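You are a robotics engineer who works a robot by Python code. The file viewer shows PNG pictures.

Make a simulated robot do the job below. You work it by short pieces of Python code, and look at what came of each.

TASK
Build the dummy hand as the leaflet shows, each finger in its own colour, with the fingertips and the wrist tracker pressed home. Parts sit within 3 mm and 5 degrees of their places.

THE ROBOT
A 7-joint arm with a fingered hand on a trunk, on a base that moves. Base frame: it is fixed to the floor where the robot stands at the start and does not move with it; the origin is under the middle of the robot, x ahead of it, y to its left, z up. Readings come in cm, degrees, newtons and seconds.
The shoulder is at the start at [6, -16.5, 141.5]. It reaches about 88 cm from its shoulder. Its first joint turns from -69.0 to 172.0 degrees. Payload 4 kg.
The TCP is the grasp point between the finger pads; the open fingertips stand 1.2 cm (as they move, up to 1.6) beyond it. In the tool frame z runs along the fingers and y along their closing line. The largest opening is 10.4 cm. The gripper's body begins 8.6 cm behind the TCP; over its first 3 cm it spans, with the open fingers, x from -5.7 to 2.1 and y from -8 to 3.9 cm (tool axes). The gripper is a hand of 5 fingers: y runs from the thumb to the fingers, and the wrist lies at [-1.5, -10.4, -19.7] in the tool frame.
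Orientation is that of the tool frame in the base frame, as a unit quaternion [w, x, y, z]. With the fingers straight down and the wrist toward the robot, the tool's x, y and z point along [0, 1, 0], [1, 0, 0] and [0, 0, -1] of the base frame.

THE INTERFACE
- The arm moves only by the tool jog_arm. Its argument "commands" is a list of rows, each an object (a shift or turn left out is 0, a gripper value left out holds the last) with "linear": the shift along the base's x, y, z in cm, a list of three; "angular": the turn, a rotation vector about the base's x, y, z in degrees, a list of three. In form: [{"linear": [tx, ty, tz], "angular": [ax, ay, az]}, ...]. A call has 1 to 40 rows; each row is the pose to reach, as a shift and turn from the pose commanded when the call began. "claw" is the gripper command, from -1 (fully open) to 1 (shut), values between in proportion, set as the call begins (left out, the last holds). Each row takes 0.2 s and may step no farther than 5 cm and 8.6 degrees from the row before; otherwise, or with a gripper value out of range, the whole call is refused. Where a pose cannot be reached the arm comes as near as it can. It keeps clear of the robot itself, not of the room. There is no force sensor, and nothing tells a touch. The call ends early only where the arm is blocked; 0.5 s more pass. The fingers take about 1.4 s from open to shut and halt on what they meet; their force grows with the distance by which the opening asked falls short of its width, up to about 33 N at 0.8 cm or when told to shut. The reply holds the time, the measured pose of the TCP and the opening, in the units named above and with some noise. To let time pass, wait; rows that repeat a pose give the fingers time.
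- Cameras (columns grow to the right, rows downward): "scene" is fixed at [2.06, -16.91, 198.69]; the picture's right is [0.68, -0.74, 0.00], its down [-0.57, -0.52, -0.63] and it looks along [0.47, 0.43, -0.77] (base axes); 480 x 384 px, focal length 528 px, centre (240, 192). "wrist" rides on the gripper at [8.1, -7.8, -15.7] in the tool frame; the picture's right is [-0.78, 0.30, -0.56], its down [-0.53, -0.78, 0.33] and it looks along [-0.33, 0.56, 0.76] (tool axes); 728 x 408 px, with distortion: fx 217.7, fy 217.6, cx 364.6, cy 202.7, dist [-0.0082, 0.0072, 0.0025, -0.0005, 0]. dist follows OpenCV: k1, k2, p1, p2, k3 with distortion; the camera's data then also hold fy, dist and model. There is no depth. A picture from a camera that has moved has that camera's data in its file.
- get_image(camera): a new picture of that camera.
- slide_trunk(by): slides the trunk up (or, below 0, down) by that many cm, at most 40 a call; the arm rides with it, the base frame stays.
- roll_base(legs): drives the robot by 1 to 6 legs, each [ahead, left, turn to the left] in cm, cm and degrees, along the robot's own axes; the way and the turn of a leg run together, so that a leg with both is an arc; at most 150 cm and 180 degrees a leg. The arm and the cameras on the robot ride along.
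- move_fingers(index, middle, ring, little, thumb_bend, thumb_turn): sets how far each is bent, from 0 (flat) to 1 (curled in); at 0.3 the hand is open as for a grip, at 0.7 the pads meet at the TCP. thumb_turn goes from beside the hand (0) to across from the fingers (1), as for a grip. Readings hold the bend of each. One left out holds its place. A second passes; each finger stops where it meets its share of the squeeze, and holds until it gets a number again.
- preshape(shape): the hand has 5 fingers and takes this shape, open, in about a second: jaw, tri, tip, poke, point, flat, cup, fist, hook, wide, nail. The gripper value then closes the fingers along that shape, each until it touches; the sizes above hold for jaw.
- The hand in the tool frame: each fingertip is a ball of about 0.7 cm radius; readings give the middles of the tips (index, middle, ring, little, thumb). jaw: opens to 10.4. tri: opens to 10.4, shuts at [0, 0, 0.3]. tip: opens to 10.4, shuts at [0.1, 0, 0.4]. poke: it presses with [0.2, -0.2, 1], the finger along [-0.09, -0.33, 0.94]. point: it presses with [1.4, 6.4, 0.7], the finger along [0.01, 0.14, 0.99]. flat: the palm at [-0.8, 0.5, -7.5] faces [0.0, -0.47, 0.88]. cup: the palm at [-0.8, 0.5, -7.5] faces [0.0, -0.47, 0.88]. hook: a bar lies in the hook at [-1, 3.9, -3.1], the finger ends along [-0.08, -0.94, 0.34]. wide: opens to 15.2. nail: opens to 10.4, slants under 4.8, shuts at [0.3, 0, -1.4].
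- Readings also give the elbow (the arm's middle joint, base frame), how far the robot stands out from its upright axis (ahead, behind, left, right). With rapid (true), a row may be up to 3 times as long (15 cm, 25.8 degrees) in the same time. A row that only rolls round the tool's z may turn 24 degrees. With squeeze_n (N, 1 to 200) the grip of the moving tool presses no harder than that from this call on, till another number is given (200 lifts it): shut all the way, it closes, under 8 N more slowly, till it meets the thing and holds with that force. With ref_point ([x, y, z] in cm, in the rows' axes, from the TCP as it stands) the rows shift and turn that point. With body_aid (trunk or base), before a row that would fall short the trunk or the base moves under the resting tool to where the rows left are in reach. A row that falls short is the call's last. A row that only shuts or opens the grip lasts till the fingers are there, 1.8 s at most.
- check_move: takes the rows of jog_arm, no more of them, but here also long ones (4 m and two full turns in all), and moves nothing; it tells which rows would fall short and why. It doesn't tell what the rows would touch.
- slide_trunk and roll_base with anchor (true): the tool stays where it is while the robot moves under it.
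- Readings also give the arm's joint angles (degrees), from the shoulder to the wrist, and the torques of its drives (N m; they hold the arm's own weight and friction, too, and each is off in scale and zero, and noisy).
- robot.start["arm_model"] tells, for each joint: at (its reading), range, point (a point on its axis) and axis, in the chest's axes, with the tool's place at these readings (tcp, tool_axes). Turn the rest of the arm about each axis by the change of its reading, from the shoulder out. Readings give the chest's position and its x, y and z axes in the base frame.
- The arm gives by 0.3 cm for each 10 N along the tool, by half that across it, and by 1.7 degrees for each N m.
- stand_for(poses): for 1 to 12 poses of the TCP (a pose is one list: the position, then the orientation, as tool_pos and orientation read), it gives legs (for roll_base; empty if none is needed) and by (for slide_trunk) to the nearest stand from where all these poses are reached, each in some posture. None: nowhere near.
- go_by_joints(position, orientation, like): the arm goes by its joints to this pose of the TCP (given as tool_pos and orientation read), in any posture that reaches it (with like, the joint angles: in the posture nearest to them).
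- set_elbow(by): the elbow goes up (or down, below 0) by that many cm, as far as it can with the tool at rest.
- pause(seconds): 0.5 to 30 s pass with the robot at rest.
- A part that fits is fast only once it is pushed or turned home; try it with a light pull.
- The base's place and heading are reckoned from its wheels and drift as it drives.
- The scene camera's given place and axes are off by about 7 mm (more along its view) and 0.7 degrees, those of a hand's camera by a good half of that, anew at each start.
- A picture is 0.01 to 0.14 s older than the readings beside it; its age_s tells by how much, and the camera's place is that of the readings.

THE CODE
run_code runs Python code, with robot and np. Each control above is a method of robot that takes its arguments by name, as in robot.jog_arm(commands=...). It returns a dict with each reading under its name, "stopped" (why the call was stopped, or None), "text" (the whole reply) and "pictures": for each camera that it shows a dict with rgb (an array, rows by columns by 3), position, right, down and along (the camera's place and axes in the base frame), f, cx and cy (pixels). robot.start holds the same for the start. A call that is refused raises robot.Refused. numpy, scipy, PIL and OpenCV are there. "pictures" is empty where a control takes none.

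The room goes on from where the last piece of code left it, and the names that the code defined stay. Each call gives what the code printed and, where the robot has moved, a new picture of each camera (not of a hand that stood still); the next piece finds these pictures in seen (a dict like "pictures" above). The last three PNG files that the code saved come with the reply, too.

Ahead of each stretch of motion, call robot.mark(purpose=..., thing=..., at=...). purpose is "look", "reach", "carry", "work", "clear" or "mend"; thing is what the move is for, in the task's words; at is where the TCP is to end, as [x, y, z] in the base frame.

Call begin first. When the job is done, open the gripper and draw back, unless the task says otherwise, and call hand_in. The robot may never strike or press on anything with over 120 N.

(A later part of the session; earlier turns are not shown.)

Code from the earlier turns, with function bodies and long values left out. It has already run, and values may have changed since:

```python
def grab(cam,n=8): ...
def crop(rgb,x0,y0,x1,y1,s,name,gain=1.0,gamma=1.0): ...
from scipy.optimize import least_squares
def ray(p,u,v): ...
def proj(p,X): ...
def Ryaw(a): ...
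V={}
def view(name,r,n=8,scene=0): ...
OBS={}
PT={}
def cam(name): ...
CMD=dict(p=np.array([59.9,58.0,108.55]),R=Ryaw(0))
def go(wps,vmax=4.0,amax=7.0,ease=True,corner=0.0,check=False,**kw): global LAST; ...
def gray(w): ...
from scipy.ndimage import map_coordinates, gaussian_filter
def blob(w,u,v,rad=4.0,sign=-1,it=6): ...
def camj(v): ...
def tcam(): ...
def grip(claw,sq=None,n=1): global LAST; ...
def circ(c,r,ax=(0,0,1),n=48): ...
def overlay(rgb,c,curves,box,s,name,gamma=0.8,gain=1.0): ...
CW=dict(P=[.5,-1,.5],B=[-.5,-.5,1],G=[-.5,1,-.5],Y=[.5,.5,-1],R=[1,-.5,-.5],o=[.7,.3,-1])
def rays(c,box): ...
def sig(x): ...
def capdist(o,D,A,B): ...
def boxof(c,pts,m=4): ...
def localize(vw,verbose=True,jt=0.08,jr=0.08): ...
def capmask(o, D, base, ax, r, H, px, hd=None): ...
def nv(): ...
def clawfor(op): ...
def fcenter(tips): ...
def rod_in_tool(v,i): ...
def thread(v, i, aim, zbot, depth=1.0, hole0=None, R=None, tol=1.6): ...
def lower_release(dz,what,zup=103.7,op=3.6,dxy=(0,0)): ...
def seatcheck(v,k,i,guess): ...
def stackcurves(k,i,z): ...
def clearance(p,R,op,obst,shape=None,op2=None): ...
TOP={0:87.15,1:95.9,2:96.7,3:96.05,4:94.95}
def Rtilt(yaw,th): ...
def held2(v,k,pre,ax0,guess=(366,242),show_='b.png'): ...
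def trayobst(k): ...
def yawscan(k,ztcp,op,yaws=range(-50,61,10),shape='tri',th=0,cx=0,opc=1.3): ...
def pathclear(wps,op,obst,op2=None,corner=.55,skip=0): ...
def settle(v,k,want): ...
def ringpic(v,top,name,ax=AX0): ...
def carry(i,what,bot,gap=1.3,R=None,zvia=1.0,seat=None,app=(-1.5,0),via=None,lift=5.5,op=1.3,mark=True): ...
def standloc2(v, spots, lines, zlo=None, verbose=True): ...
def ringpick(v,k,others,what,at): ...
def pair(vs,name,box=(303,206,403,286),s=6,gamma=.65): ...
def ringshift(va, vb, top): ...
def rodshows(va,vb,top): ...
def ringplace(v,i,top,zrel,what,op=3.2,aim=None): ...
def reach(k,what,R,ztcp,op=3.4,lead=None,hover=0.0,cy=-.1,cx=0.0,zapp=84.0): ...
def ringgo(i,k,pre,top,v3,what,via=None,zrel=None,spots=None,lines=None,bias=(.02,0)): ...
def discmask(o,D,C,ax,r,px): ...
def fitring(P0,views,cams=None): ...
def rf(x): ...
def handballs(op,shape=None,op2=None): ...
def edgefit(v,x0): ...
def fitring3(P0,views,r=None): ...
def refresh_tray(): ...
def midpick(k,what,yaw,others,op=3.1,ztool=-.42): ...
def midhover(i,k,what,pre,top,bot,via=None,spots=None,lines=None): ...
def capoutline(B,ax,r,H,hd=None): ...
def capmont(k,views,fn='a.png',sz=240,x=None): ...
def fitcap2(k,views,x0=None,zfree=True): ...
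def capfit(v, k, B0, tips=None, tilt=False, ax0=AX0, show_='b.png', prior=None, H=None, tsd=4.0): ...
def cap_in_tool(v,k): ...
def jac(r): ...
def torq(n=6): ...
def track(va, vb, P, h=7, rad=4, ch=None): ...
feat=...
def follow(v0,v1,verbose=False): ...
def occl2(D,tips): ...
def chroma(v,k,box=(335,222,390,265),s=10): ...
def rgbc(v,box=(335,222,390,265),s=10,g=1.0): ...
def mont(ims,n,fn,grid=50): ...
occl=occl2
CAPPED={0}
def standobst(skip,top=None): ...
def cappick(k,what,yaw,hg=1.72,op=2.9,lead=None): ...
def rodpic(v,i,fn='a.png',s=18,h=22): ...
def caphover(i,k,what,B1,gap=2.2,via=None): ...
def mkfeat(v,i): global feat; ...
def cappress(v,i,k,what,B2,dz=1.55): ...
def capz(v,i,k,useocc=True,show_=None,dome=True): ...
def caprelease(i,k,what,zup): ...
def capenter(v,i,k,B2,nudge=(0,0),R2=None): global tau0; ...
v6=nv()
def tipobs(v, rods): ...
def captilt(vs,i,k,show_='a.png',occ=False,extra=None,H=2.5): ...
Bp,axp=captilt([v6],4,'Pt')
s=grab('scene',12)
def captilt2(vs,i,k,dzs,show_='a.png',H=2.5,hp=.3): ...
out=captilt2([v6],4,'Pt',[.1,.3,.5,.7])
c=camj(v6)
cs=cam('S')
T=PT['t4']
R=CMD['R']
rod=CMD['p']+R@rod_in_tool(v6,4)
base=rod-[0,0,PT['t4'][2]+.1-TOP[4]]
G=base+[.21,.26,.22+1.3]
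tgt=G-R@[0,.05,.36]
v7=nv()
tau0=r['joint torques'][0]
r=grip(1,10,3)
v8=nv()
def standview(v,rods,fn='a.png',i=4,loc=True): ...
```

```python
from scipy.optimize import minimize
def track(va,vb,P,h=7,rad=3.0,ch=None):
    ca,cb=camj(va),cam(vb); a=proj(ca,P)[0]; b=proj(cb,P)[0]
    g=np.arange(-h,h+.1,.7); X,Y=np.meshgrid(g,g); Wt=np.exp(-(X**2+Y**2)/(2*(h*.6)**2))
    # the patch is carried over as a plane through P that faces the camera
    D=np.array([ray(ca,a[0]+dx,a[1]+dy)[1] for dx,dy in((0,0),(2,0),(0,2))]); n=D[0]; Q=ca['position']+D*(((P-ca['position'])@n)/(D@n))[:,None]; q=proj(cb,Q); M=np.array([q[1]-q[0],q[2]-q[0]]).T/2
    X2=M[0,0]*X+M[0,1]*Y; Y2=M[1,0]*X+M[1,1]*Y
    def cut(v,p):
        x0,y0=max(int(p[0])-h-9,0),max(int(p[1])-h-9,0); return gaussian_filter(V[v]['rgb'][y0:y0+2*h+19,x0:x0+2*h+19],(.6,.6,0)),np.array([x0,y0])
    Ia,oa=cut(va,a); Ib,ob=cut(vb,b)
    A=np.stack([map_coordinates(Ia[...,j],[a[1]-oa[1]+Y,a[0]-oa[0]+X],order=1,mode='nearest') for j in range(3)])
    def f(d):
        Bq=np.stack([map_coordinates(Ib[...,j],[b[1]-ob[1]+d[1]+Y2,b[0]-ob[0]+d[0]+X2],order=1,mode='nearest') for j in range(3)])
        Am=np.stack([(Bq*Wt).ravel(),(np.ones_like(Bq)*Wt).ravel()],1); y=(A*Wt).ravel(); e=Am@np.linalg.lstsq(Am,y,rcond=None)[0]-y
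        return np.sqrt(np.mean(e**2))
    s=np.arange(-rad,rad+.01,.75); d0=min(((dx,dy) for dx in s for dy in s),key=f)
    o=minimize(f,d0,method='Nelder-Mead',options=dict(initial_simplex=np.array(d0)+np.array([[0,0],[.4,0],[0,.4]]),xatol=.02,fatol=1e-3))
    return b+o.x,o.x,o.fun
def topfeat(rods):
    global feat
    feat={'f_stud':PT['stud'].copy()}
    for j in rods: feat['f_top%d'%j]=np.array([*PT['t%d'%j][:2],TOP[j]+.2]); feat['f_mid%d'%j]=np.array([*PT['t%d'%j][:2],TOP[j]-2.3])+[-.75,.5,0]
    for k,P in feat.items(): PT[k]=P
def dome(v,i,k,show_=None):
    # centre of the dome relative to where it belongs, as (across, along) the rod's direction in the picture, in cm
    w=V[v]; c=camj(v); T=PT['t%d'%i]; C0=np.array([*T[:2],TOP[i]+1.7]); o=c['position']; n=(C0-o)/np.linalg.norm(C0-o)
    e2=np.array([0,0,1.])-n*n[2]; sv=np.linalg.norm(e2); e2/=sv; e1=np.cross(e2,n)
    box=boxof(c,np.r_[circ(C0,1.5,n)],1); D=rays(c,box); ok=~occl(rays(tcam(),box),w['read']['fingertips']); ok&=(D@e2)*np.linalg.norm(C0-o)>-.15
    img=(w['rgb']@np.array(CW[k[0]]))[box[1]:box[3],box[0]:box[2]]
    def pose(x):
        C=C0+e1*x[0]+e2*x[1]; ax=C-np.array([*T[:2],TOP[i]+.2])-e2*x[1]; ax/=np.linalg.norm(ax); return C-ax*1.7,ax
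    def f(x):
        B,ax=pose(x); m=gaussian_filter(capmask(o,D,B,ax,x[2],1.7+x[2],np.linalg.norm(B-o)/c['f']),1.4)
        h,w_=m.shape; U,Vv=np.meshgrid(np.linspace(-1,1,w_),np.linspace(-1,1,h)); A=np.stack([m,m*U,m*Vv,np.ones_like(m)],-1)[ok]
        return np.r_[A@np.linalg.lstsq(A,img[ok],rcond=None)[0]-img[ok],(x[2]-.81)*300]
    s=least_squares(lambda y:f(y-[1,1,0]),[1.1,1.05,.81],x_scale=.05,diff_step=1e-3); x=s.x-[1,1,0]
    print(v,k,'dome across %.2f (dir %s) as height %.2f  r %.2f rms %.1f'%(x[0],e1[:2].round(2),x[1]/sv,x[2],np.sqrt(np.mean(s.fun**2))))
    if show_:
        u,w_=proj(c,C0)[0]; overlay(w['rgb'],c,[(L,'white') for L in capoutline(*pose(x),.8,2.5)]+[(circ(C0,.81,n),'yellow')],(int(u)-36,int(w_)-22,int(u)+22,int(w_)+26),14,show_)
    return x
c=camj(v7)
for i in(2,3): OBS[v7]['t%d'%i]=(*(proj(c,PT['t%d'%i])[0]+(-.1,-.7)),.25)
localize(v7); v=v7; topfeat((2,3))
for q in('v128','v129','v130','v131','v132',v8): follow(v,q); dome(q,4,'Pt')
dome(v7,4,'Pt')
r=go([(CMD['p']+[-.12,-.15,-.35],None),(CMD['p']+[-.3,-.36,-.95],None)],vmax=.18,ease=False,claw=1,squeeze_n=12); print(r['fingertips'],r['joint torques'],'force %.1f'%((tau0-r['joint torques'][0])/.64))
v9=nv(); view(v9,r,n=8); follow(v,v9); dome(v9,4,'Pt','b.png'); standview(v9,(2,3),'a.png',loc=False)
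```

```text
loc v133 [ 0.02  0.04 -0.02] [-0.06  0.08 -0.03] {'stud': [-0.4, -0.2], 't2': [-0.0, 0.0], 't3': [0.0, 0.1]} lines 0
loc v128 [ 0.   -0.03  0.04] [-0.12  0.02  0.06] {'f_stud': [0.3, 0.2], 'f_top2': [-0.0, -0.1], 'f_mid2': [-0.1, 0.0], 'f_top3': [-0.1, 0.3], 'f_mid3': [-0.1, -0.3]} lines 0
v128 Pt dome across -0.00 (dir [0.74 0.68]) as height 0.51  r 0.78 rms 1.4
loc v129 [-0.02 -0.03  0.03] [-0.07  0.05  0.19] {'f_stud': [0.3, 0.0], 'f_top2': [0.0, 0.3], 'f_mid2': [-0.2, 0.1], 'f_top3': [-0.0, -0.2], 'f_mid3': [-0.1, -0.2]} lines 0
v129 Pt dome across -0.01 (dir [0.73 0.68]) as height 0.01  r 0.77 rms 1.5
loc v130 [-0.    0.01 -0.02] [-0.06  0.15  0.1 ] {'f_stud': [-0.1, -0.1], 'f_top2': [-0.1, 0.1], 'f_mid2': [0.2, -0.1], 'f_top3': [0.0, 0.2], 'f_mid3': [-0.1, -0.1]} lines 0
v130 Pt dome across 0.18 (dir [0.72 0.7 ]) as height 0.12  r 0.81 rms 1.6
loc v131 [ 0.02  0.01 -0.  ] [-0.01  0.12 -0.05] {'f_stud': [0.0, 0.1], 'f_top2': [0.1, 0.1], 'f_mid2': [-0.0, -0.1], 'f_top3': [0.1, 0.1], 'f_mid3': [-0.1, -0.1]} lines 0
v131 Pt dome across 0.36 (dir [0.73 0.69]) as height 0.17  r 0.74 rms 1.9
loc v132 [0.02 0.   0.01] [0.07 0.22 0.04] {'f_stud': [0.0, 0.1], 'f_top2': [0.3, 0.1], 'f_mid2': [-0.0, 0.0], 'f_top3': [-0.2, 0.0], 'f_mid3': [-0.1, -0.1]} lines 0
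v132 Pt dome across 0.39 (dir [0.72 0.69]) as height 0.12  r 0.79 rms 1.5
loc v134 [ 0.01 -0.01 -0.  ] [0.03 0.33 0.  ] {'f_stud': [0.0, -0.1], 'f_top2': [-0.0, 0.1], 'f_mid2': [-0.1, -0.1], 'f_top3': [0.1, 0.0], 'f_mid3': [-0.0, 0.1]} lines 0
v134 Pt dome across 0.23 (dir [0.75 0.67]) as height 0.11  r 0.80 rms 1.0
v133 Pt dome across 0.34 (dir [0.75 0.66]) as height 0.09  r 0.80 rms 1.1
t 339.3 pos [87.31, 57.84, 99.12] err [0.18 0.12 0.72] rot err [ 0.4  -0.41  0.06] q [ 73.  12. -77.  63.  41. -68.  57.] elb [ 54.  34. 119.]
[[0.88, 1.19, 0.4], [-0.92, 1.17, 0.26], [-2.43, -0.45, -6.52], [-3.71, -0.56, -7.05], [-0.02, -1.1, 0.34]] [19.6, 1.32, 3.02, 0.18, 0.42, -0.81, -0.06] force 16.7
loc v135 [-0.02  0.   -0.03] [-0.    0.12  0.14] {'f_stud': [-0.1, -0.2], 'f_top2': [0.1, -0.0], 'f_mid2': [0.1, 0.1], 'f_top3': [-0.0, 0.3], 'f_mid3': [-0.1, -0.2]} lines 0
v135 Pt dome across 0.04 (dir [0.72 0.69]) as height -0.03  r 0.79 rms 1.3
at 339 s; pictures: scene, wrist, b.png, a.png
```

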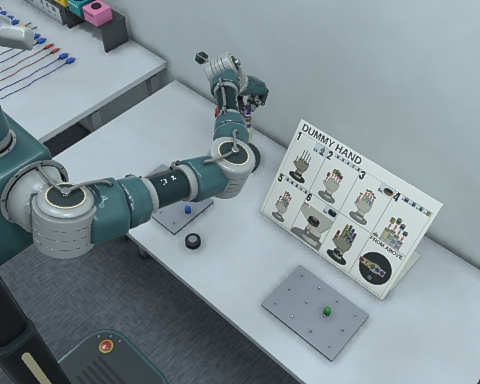

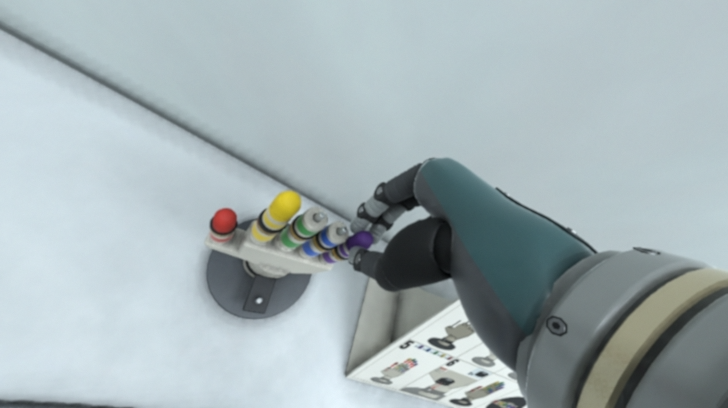

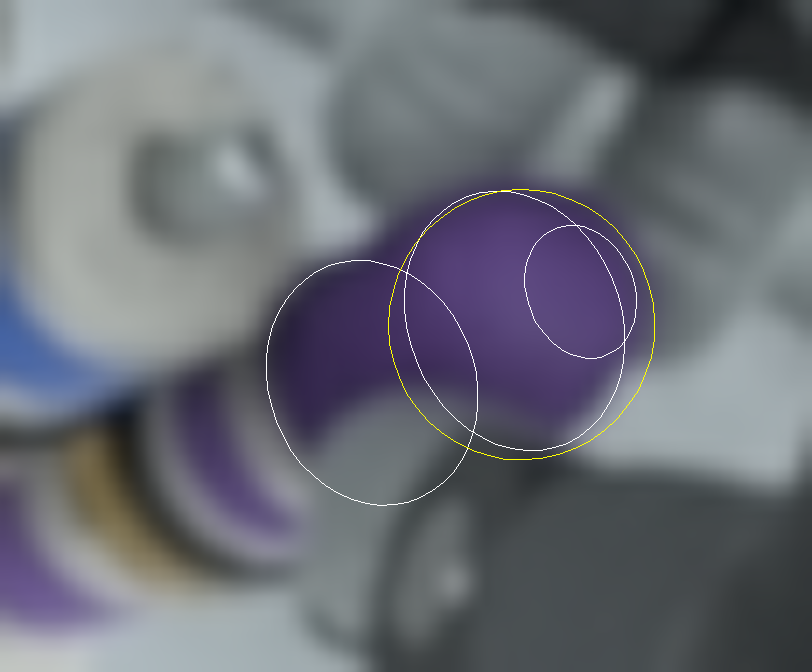

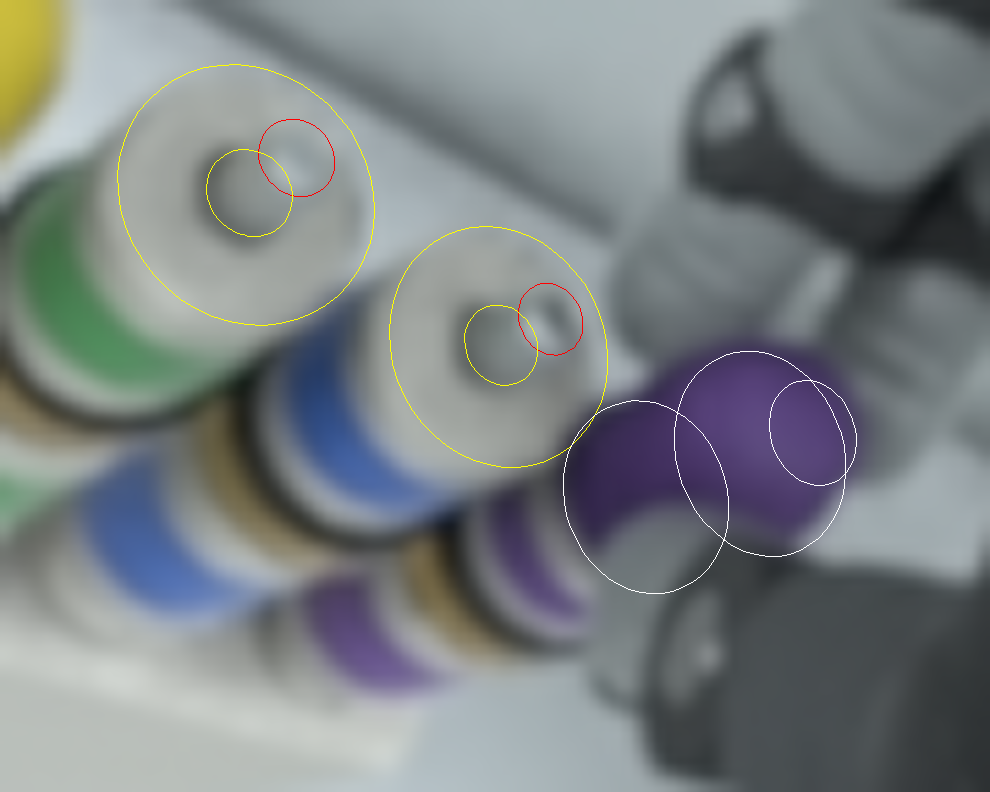

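```python
r=go([(CMD['p']+[0,0,-.27],None)],vmax=.14,ease=False,claw=1,squeeze_n=14); F=(tau0-r['joint torques'][0])/.64; print(r['fingertips'],'force %.1f'%F)
v10=nv(); view(v10,r,n=8); follow(v,v10); dome(v10,4,'Pt'); print(rod_in_tool(v10,4))
zc=CMD['p'][2]+F*.049+.25
r=go([(np.array([CMD['p'][0]+.03,CMD['p'][1]+.03,zc]),None)],vmax=.45,ease=False,claw=1,squeeze_n=10); print(r['fingertips'],r['joint torques'],'pull %.1f'%((r['joint torques'][0]-tau0)/.64))
v11=nv(); view(v11,r,n=8); follow(v,v11); dome(v11,4,'Pt','b.png'); print(rod_in_tool(v11,4))
```

```text
t 339.9 pos [87.35, 57.7, 98.89] err [ 0.22 -0.02  0.76] rot err [ 0.31 -0.65  0.06] q [ 73.  12. -77.  62.  40. -67.  57.] elb [ 54.  34. 119.]
[[0.95, 1.18, 0.29], [-0.81, 1.19, 0.29], [-2.43, -0.45, -6.52], [-3.71, -0.56, -7.05], [-0.02, -1.1, 0.34]] force 21.3
loc v136 [-0.01  0.01 -0.03] [-0.09  0.12  0.12] {'f_stud': [-0.0, -0.1], 'f_top2': [0.2, 0.2], 'f_mid2': [-0.0, -0.1], 'f_top3': [-0.1, 0.2], 'f_mid3': [-0.1, -0.3]} lines 0
v136 Pt dome across -0.04 (dir [0.72 0.7 ]) as height -0.09  r 0.80 rms 1.2
[0.13 0.11 0.66]
t 340.7 pos [87.38, 57.77, 99.18] err [ 0.22  0.02 -0.24] rot err [ 0.08 -0.08  0.06] q [ 74.  13. -78.  63.  42. -68.  58.] elb [ 54.  34. 120.]
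[[0.86, 1.22, 0.44], [-0.84, 1.17, 0.43], [-2.43, -0.45, -6.52], [-3.71, -0.56, -7.05], [0.1, -1.09, 0.28]] [34.03, 0.79, 8.03, 1.28, -0.48, 0.02, 0.02] pull 5.9
loc v137 [-0.    0.02 -0.02] [-0.17  0.05  0.09] {'f_stud': [-0.0, -0.1], 'f_top2': [0.3, 0.0], 'f_mid2': [0.0, -0.1], 'f_top3': [-0.3, 0.1], 'f_mid3': [-0.0, 0.0]} lines 0
v137 Pt dome across -0.05 (dir [0.73 0.69]) as height -0.04  r 0.80 rms 1.2
[0.14 0.17 0.89]
at 341 s; pictures: scene, wrist, b.png
```

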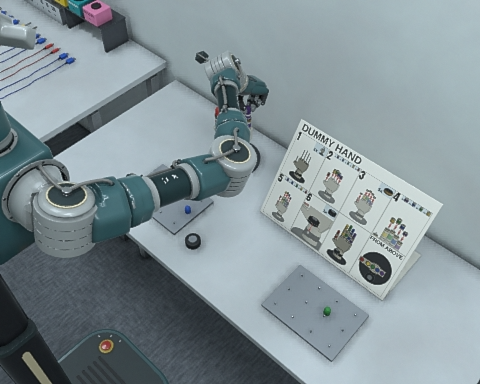

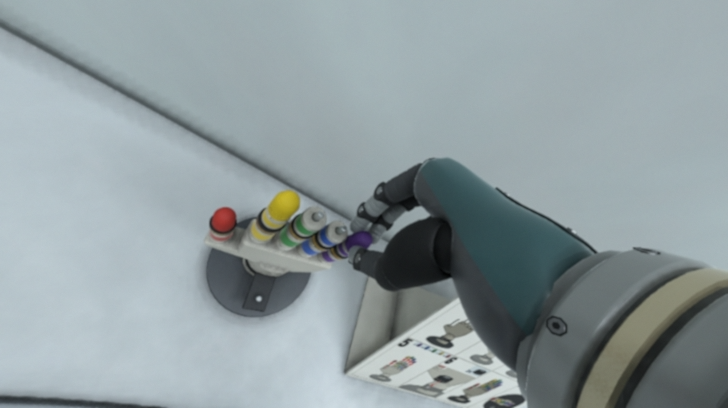

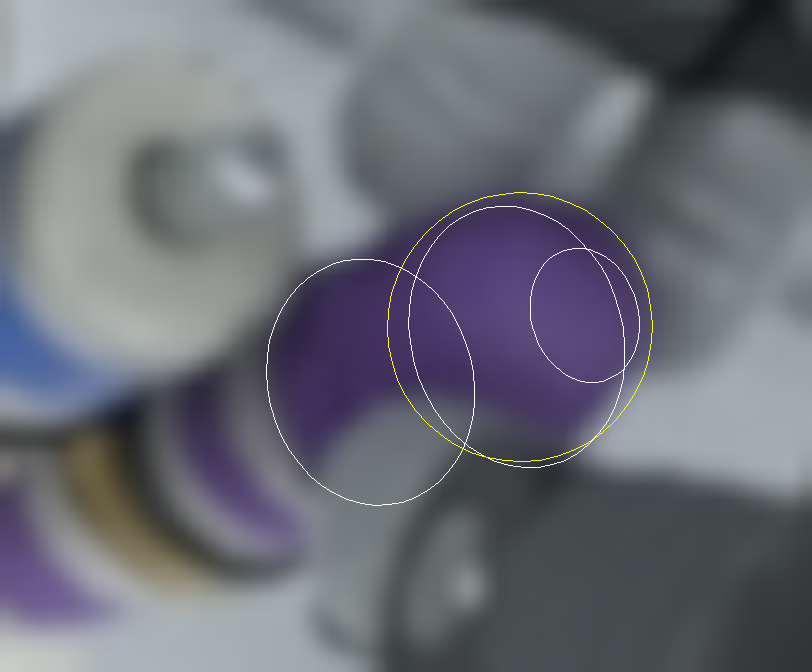

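```python
def caprelease(i,k,what,zup):
    robot.mark(purpose='clear',thing=what,at=[round(CMD['p'][0],1),round(CMD['p'][1],1),zup])
    grip(clawfor(2.9),200)
    r=go([(np.array([*CMD['p'][:2],zup]),None)],vmax=2.5); v7=nv(); view(v7,r,n=8); CAPPED.add(i); follow(v,v7)
    dome(v7,i,k,'c.png'); return v7
v12=caprelease(4,'Pt','purple fingertip',102.3)
captilt2([v12],4,'Pt',[0.0]); dome(v12,1,'Yt','a.png'); dome(v12,0,'Rt','b.png')
```

```text
t 342.2 None open 2.98 tips [[0.93, 2.22, 0.42], [-0.88, 2.23, 0.41], [0.01, -2.23, 0.29]] [87.3, 57.76, 99.43]
t 343.1 pos [87.23, 57.76, 102.24] err [ 0.07  0.01 -0.06] rot err [ 0.08 -0.08  0.06] q [ 76.  13. -77.  65.  43. -71.  57.] elb [ 54.  33. 121.]
loc v138 [ 0.02 -0.02  0.03] [-0.04  0.14  0.  ] {'f_stud': [0.2, 0.1], 'f_top2': [0.1, -0.1], 'f_mid2': [-0.0, 0.0], 'f_top3': [-0.1, 0.0], 'f_mid3': [-0.1, 0.0]} lines 0
v138 Pt dome across 0.04 (dir [0.72 0.7 ]) as height -0.05  r 0.79 rms 1.1
dz 0.0 tilt [-1.6  0.4] base off [0.04 0.05] dome centre off [-0.01  0.06  1.7 ] rms 0.91
v138 Yt dome across -0.02 (dir [0.13 0.99]) as height -0.07  r 0.79 rms 4.3
v138 Rt dome across 0.05 (dir [-0.35  0.94]) as height -0.11  r 0.82 rms 1.8
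at 343 s; pictures: scene, wrist, c.png, a.png, b.png
```

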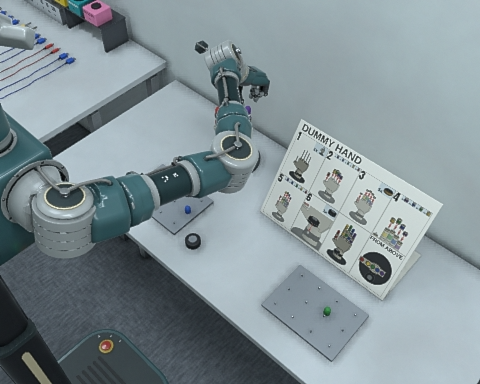

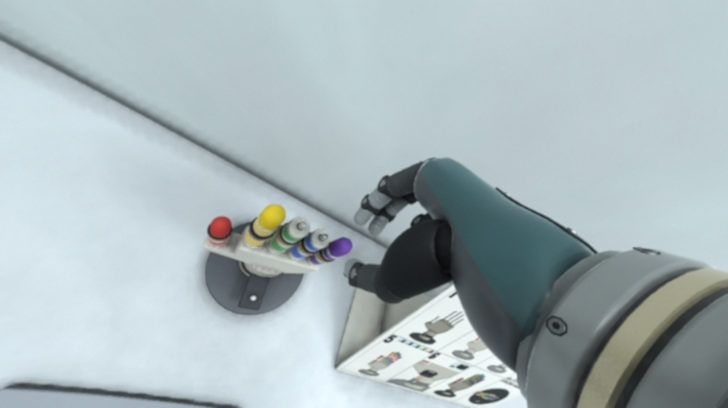

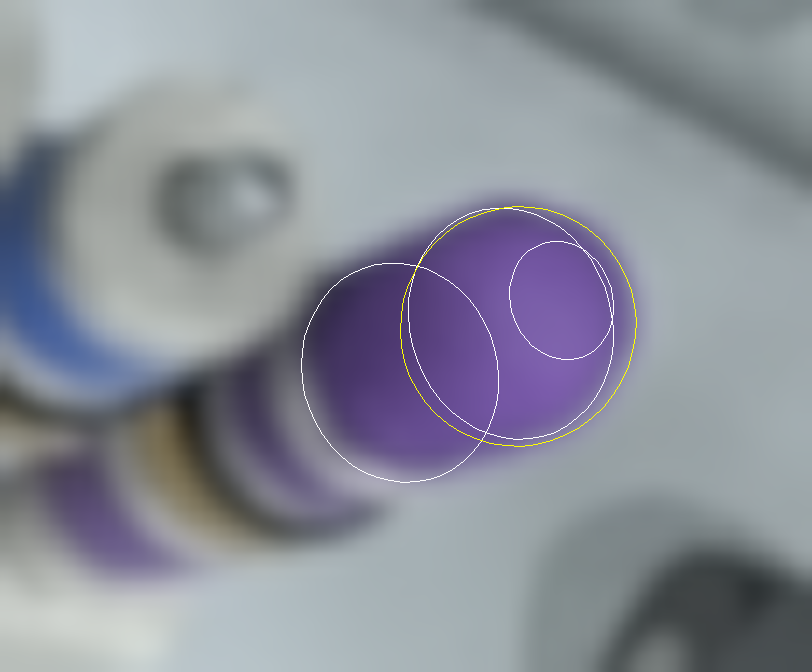

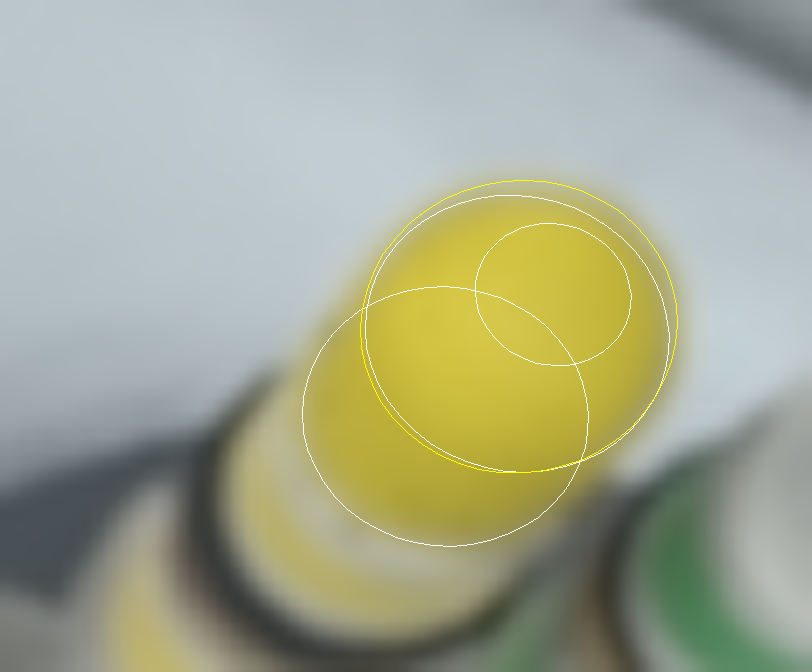

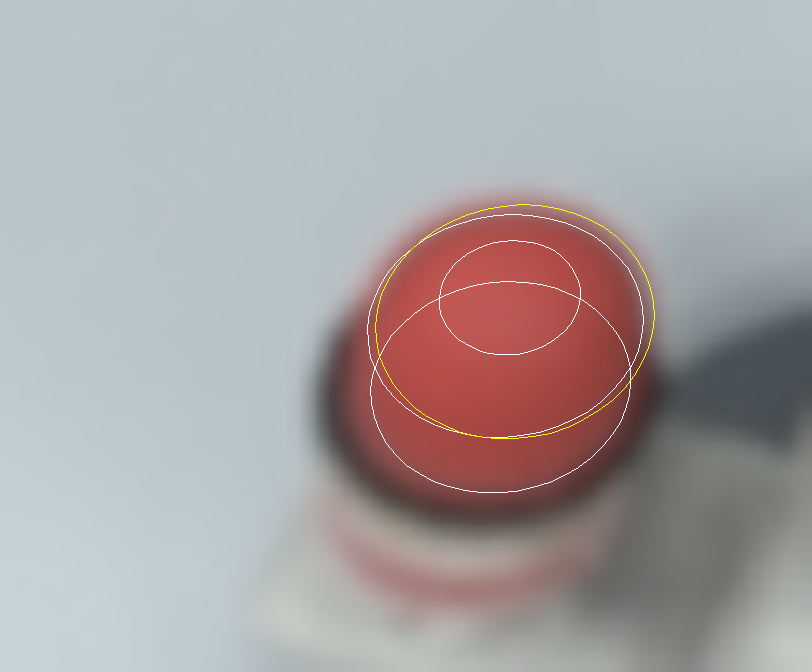

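```python
v,B,B1=cappick('Bt','blue fingertip',8.2,hg=1.7)
```

```text
path clearance (1.21, 'cap4', [0.9, 2.2, 0.4], [84.2, 57.7, 102.2]) (2.56, 'd13', [0.0, -2.3, 0.3], [61.4, 56.4, 80.6])
t 346.2 pos [61.38, 56.45, 78.87] err [0.01 0.01 0.12] rot err [0.08 0.09 0.08] q [ 49.  30. -94. 103.  10. -68.  85.] elb [ 45.  24. 108.]
pre [0.02 0.08 1.7 ] [[0.93, 2.22, 0.42], [-0.88, 2.23, 0.41], [0.01, -2.23, 0.29]]
v139 Bt base [0.1  0.07 1.7 ] mid [0.1  0.07 0.4 ] tilt [ 0. -0.] rms 2.6
t 348.5 None open 0.95 tips [[0.91, 1.1, 0.36], [-0.92, 1.02, 0.34], [-0.08, -1.38, 0.34]] [61.43, 56.41, 78.84]
[0.04 0.01 1.39]
v139 Bt base [ 0.2  -0.04  1.68] mid [0.1  0.05 0.39] tilt [ 4.37 -4.09] rms 2.2
v140 Bt base [ 0.18 -0.08  1.68] mid [ 0.1  -0.03  0.39] tilt [ 3.84 -2.26] rms 2.7
v140 Bt base [ 0.1  -0.02  1.69] mid [ 0.1  -0.02  0.39] tilt [ 0. -0.] rms 2.9
at 349 s; pictures: scene, wrist, d.png, b.png
```

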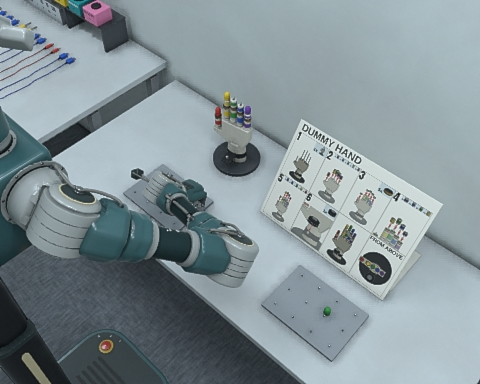

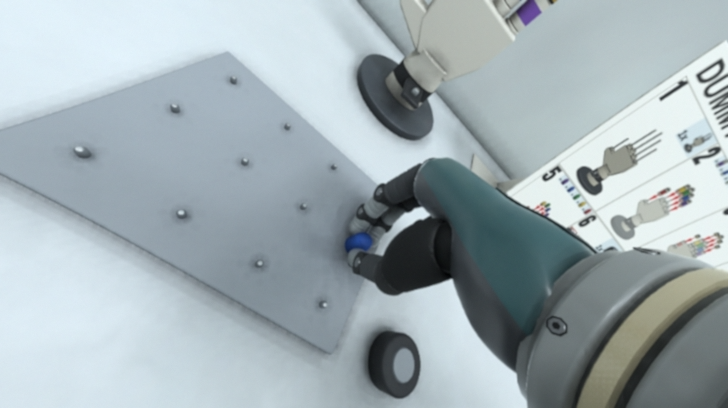

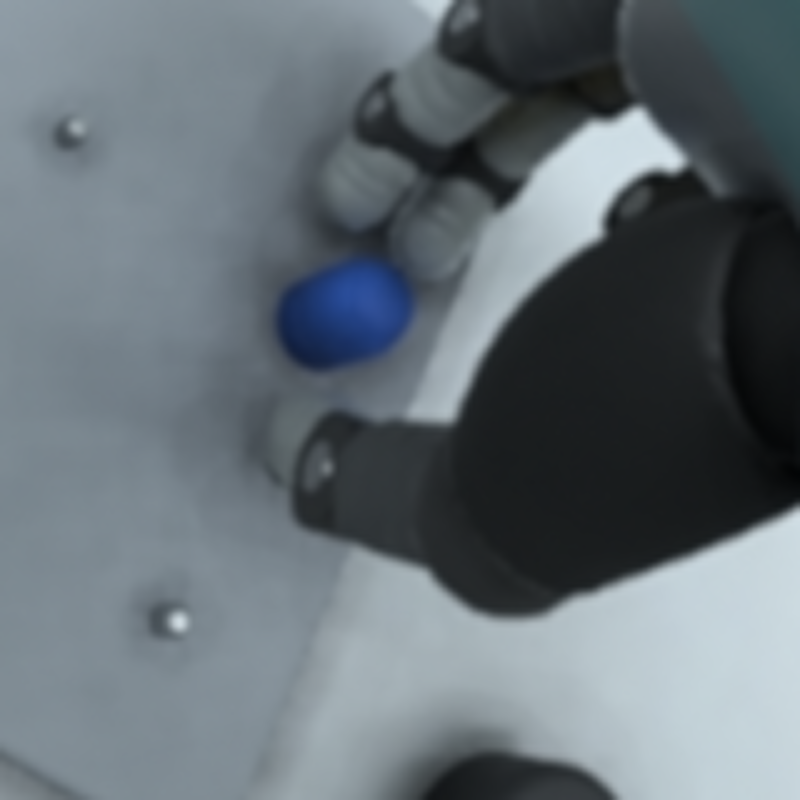

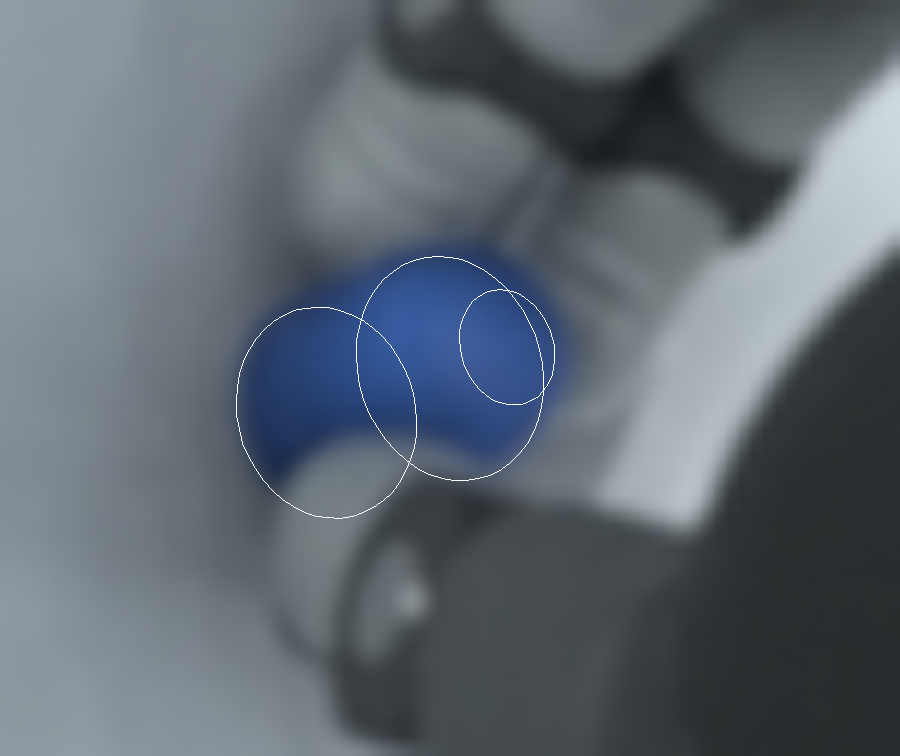

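```python
B1=np.array([.05,.02,1.78])
for yaw in(-4,2,8.2,14):
    R=Ryaw(yaw); p=np.array([*PT['t3'][:2],TOP[3]])-R@B1-[0,0,.25]; print(yaw,clearance(p,R,.85,standobst(3)))
v,B2=caphover(3,'Bt','blue fingertip',B1)
```

```text
-4 (0.08, 'cap4', [-0.9, 1.1, 0.4])
2 (0.21, 'cap4', [-0.9, 1.1, 0.4])
8.2 (0.24, 'stack2', [0.9, 1.1, 0.4])
14 (0.11, 'stack2', [0.9, 1.1, 0.4])
path clearance (2.43, 'rod2', [0.9, 1.2, 0.4], [86.9, 60.1, 104.0])
t 351.3 pos [87.01, 60.11, 103.77] err [ 0.14 -0.02 -0.18] rot err [-0.01  0.16  0.08] q [ 78.  12. -77.  64.  49. -67.  47.] elb [ 55.  34. 122.]
tips [[0.91, 1.1, 0.36], [-0.92, 1.02, 0.34], [-2.51, -0.5, -6.55], [-3.7, -0.64, -7.1], [-0.08, -1.38, 0.34]]
v141 Bt base [0.09 0.05 1.78] mid [0.06 0.04 0.48] tilt [1.36 0.71] rms 3.8
v141 Bt base [0.07 0.04 1.78] mid [0.07 0.04 0.48] tilt [0. 0.] rms 3.9
[0.04 0.01 1.39]
loc v141 [-0.    0.04 -0.02] [-0.07 -0.02 -0.02] {'stud': [-0.4, -0.1]} lines 0
rod [0.16 0.16 4.01] raw [[0.24 0.14 4.04]]
[30.25, 0.57, 6.66, 0.76, -0.36, 0.47, 0.06]
at 351 s; pictures: scene, wrist, b.png, a.png
```

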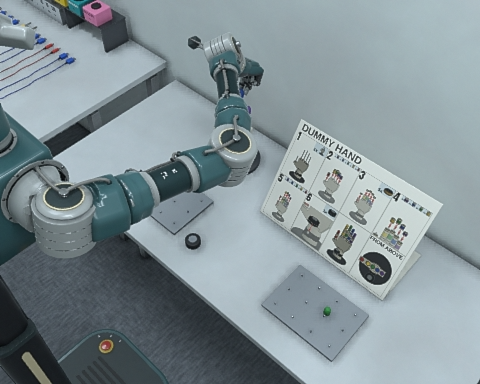

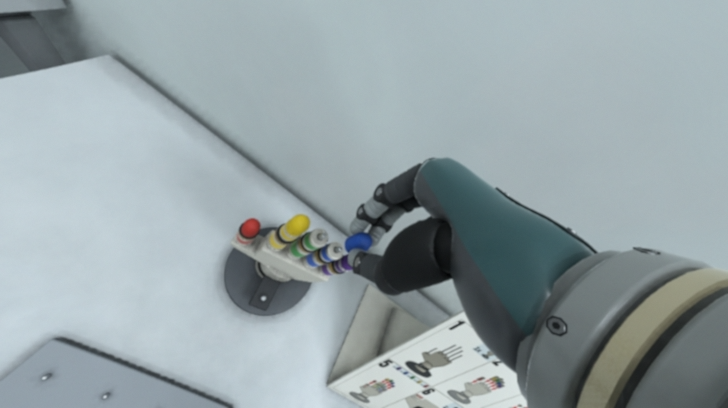

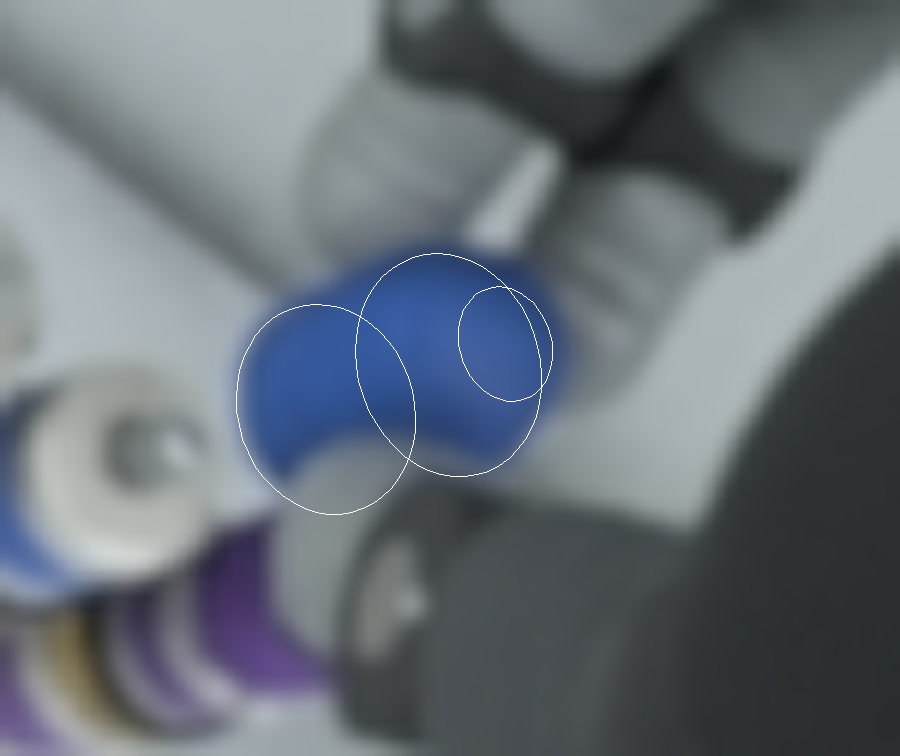

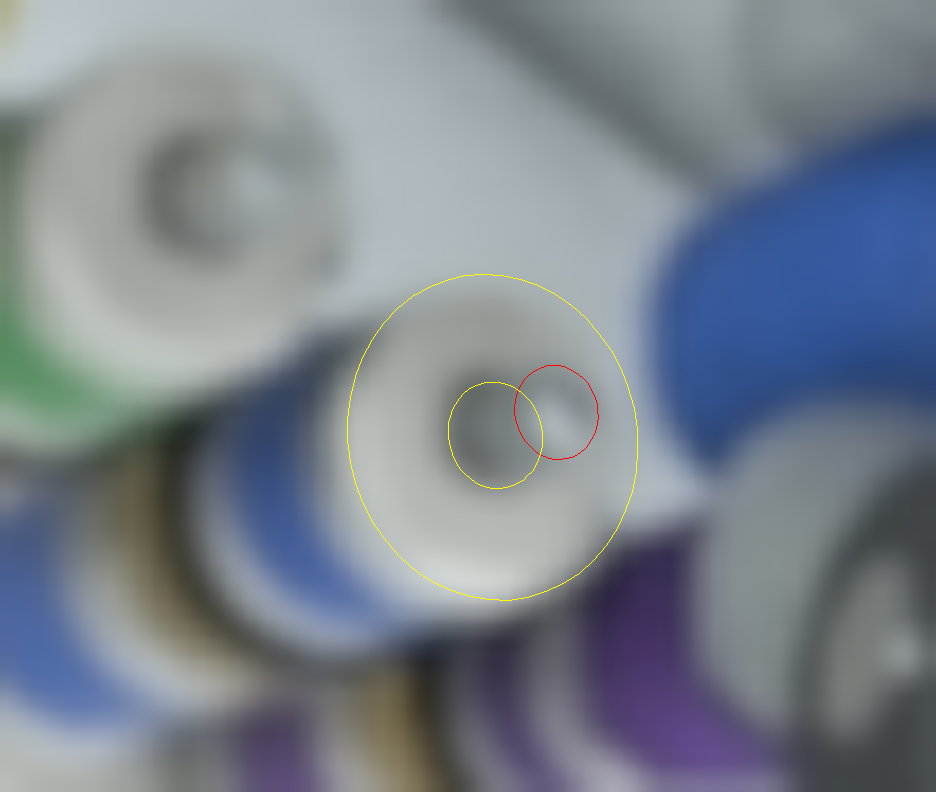

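```python
def mkfeat(v,i):
    global feat
    feat={'f_stud':PT['stud'].copy()}
    for j in range(1,i):
        if j not in CAPPED: feat['f_top%d'%j]=np.array([*PT['t%d'%j][:2],TOP[j]+.2])
        feat['f_mid%d'%j]=np.array([*PT['t%d'%j][:2],TOP[j]-2.3])+[-.7,.55,0]
    feat['f_mid%d'%i]=np.array([*PT['t%d'%i][:2],TOP[i]-2.6])+[-.7,.55,0]
    feat['f_mid0']=np.array([*PT['t0'][:2],TOP[0]-.3])+[-.95,.2,0]
    for k,P in feat.items(): PT[k]=P
B2=np.array([.06,.03,1.78])
v2=capenter(v,3,'Bt',B2,nudge=(0,0)); dome(v2,3,'Bt','b.png')
```

```text
corr [ 0.11  0.12 -2.23]
(0.17, 'stack2', [0.9, 1.2, 0.4])
t 352.8 pos [87.13, 60.24, 101.32] err [ 0.14 -0.01  0.2 ] rot err [ 0.1  -0.24 -0.09] q [ 76.  12. -78.  62.  47. -65.  47.] elb [ 55.  34. 121.]
[[0.91, 1.1, 0.36], [-0.76, 0.98, 0.43], [-0.01, -1.35, 0.18]]
loc v142 [ 0.01  0.03 -0.02] [ 0.04  0.16 -0.05] {'f_stud': [-0.2, -0.1], 'f_mid1': [0.1, 0.3], 'f_top2': [0.4, -0.1], 'f_mid2': [-0.0, 0.0], 'f_mid3': [-0.3, -0.0], 'f_mid0': [-0.1, 0.0]} lines 0
rod [ 0.09 -0.04  1.48] force 6.8 capz (0.72, 4.3)
v142 Bt base [0.   0.05 1.78] mid [0.   0.05 0.48] tilt [0. 0.] rms 9.1
v142 Bt dome across -0.02 (dir [0.61 0.8 ]) as height 0.83  r 0.78 rms 2.5
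at 353 s; pictures: scene, wrist, a.png, b.png
```

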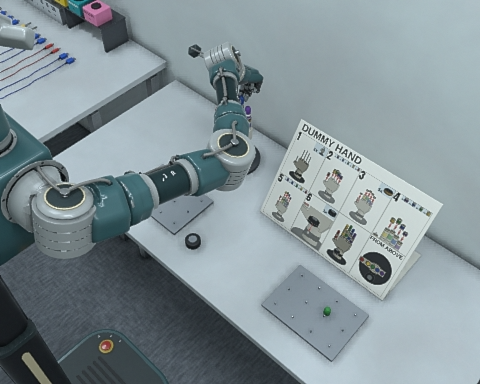

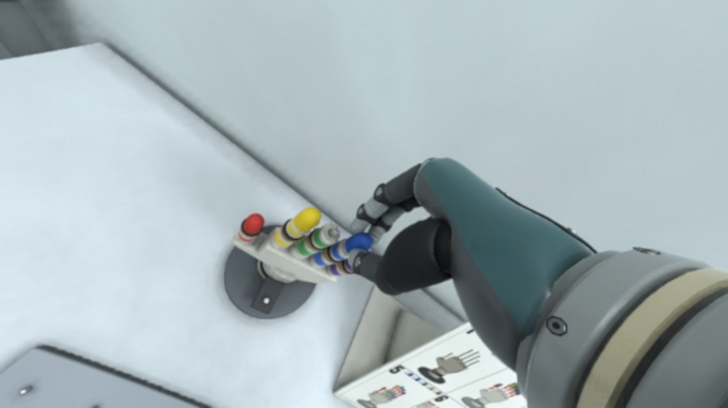

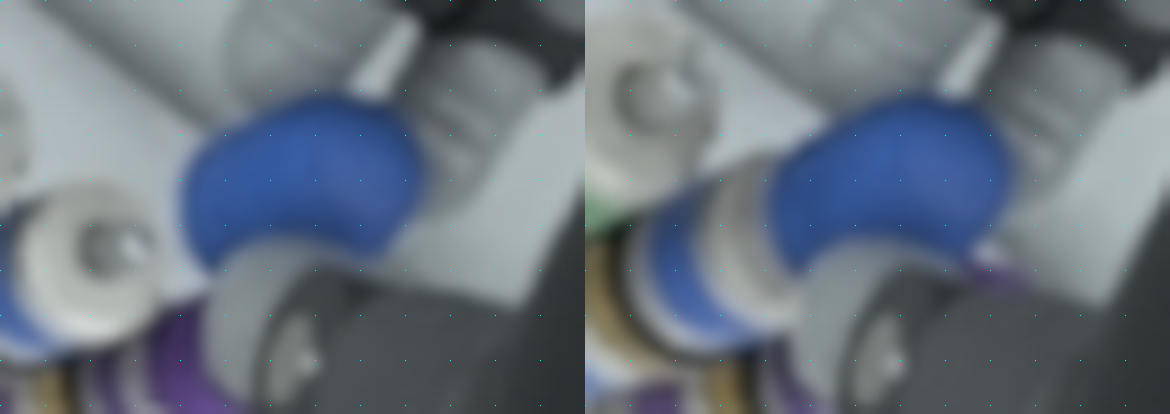

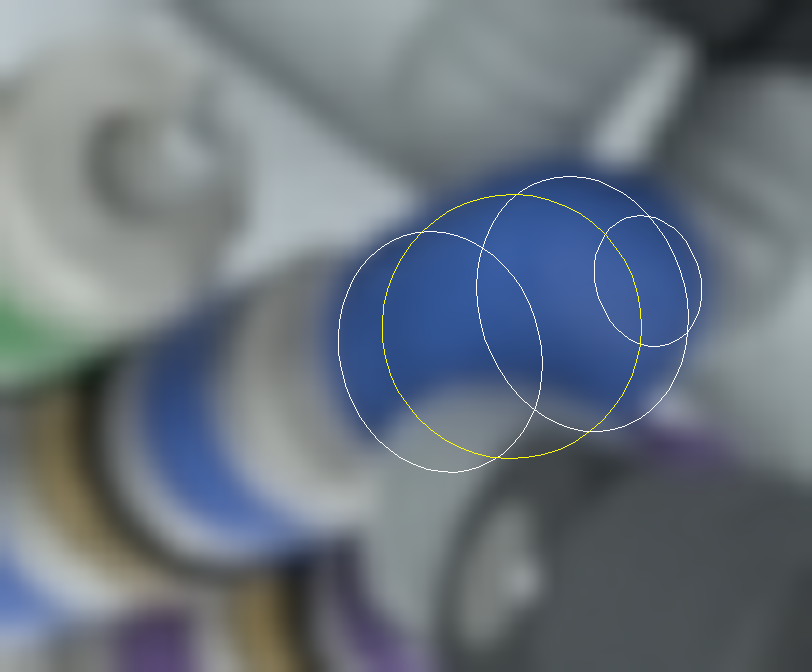

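```python
def pressto(i,k,dz,sq=14,vmax=.2):
    r=go([(CMD['p']-[0,0,dz],None)],vmax=vmax,ease=False,claw=1,squeeze_n=sq); F=(tau0-r['joint torques'][0])/.64
    q=nv(); view(q,r,n=8); follow(v,q); print('force %.1f'%F,'rod',rod_in_tool(q,i),[r['fingertips'][j] for j in(0,1,4)]); x=dome(q,i,k,'b.png'); return q,F,x
robot.mark(purpose='work',thing='blue fingertip',at=[round(CMD['p'][0],1),round(CMD['p'][1],1),100.8])
q,F,x=pressto(3,'Bt',.7)
```

```text
t 354.0 pos [87.24, 60.18, 100.63] err [ 0.25 -0.07  0.21] rot err [ 0.1  -0.24 -0.09] q [ 76.  11. -78.  61.  47. -64.  47.] elb [ 55.  34. 120.]
loc v143 [-0.02  0.01 -0.08] [ 0.05  0.22 -0.06] {'f_stud': [-0.1, -0.3], 'f_mid1': [-0.0, -0.0], 'f_top2': [0.4, -0.0], 'f_mid2': [-0.0, 0.3], 'f_mid3': [-0.3, 0.4], 'f_mid0': [-0.0, -0.3]} lines 0
force 9.6 rod [ 0.11 -0.05  0.95] [[0.96, 1.03, 0.3], [-0.96, 0.93, 0.4], [-0.06, -1.32, 0.17]]
v143 Bt dome across -0.06 (dir [0.6 0.8]) as height 0.35  r 0.78 rms 2.2
at 354 s; pictures: scene, wrist, b.png
```

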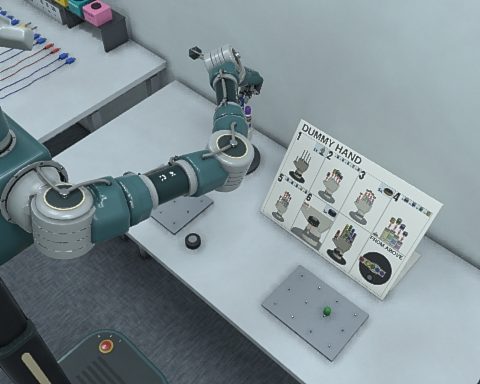

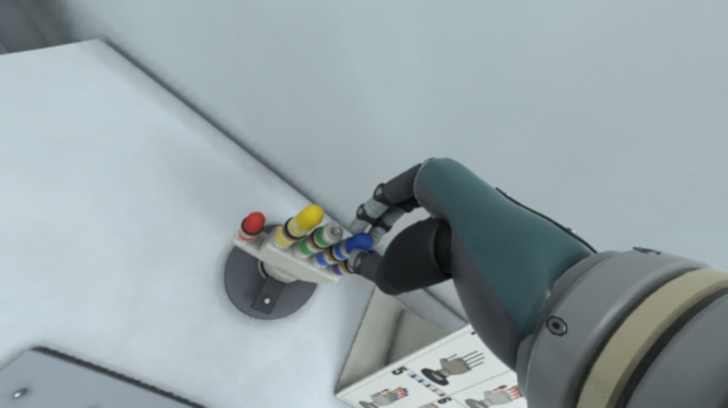

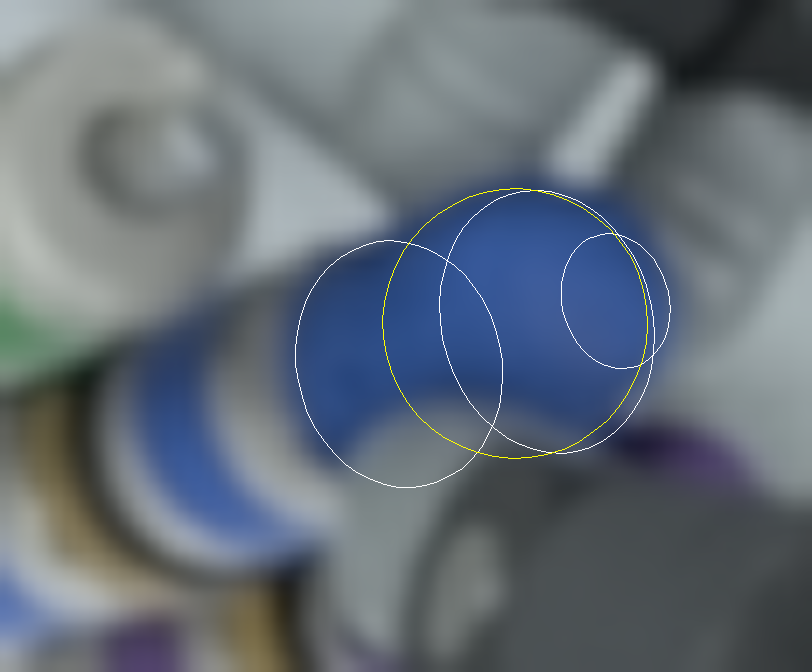

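```python
def pressto(i,k,dz,sq=14,vmax=.2,dxy=(0,0)):
    r=go([(CMD['p']+[dxy[0],dxy[1],-dz],None)],vmax=vmax,ease=False,claw=1,squeeze_n=sq); F=(tau0-r['joint torques'][0])/.64
    q=nv(); view(q,r,n=8); follow(v,q); print('force %.1f'%F,'rod',rod_in_tool(q,i),[r['fingertips'][j] for j in(0,1,4)]); x=dome(q,i,k,'a.png'); return q,F,x
def pulltest(i,k,F,extra=.2):
    r=go([(CMD['p']+[0,0,F*.049+extra],None)],vmax=.45,ease=False,claw=1,squeeze_n=10); print([r['fingertips'][j] for j in(0,1,4)],'pull %.1f'%((r['joint torques'][0]-tau0)/.64))
    q=nv(); view(q,r,n=8); follow(v,q); x=dome(q,i,k,'b.png'); print(rod_in_tool(q,i)); return q,x
q,F,x=pressto(3,'Bt',.92,dxy=(-.06,.03))
if F>18.5 and x[1]<.1: q,x=pulltest(3,'Bt',F)
```

```text
t 355.3 pos [87.23, 60.15, 100.58] err [ 0.3  -0.13  1.08] rot err [ 0.29 -0.71 -0.01] q [ 75.  11. -78.  61.  46. -63.  47.] elb [ 54.  35. 120.]
loc v144 [-0.01  0.02 -0.06] [-0.    0.08 -0.08] {'f_stud': [-0.2, -0.3], 'f_mid1': [-0.1, -0.1], 'f_top2': [0.3, -0.0], 'f_mid2': [0.1, 0.2], 'f_mid3': [-0.2, 0.2], 'f_mid0': [0.0, -0.1]} lines 0
force 26.8 rod [ 0.1  -0.04  0.72] [[0.96, 1.03, 0.3], [-0.88, 0.96, 0.28], [-0.04, -1.49, 0.36]]
v144 Bt dome across -0.10 (dir [0.6 0.8]) as height 0.10  r 0.78 rms 2.5
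t 356.3 pos [87.07, 60.19, 100.7] err [ 0.14 -0.09 -0.31] rot err [-0.01  0.16 -0.01] q [ 76.  11. -78.  62.  47. -65.  47.] elb [ 54.  34. 120.]
[[0.91, 1.1, 0.44], [-0.94, 0.98, 0.38], [-0.14, -1.29, 0.28]] pull 3.6
loc v145 [-0.02  0.01 -0.04] [-0.06  0.18 -0.12] {'f_stud': [0.1, -0.3], 'f_mid1': [-0.0, 0.1], 'f_top2': [0.3, -0.1], 'f_mid2': [0.0, 0.3], 'f_mid3': [-0.3, 0.2], 'f_mid0': [-0.2, -0.3]} lines 0
v145 Bt dome across -0.10 (dir [0.61 0.8 ]) as height 0.15  r 0.77 rms 2.2
[0.07 0.02 0.9 ]
at 356 s; pictures: scene, wrist, a.png, b.png
```

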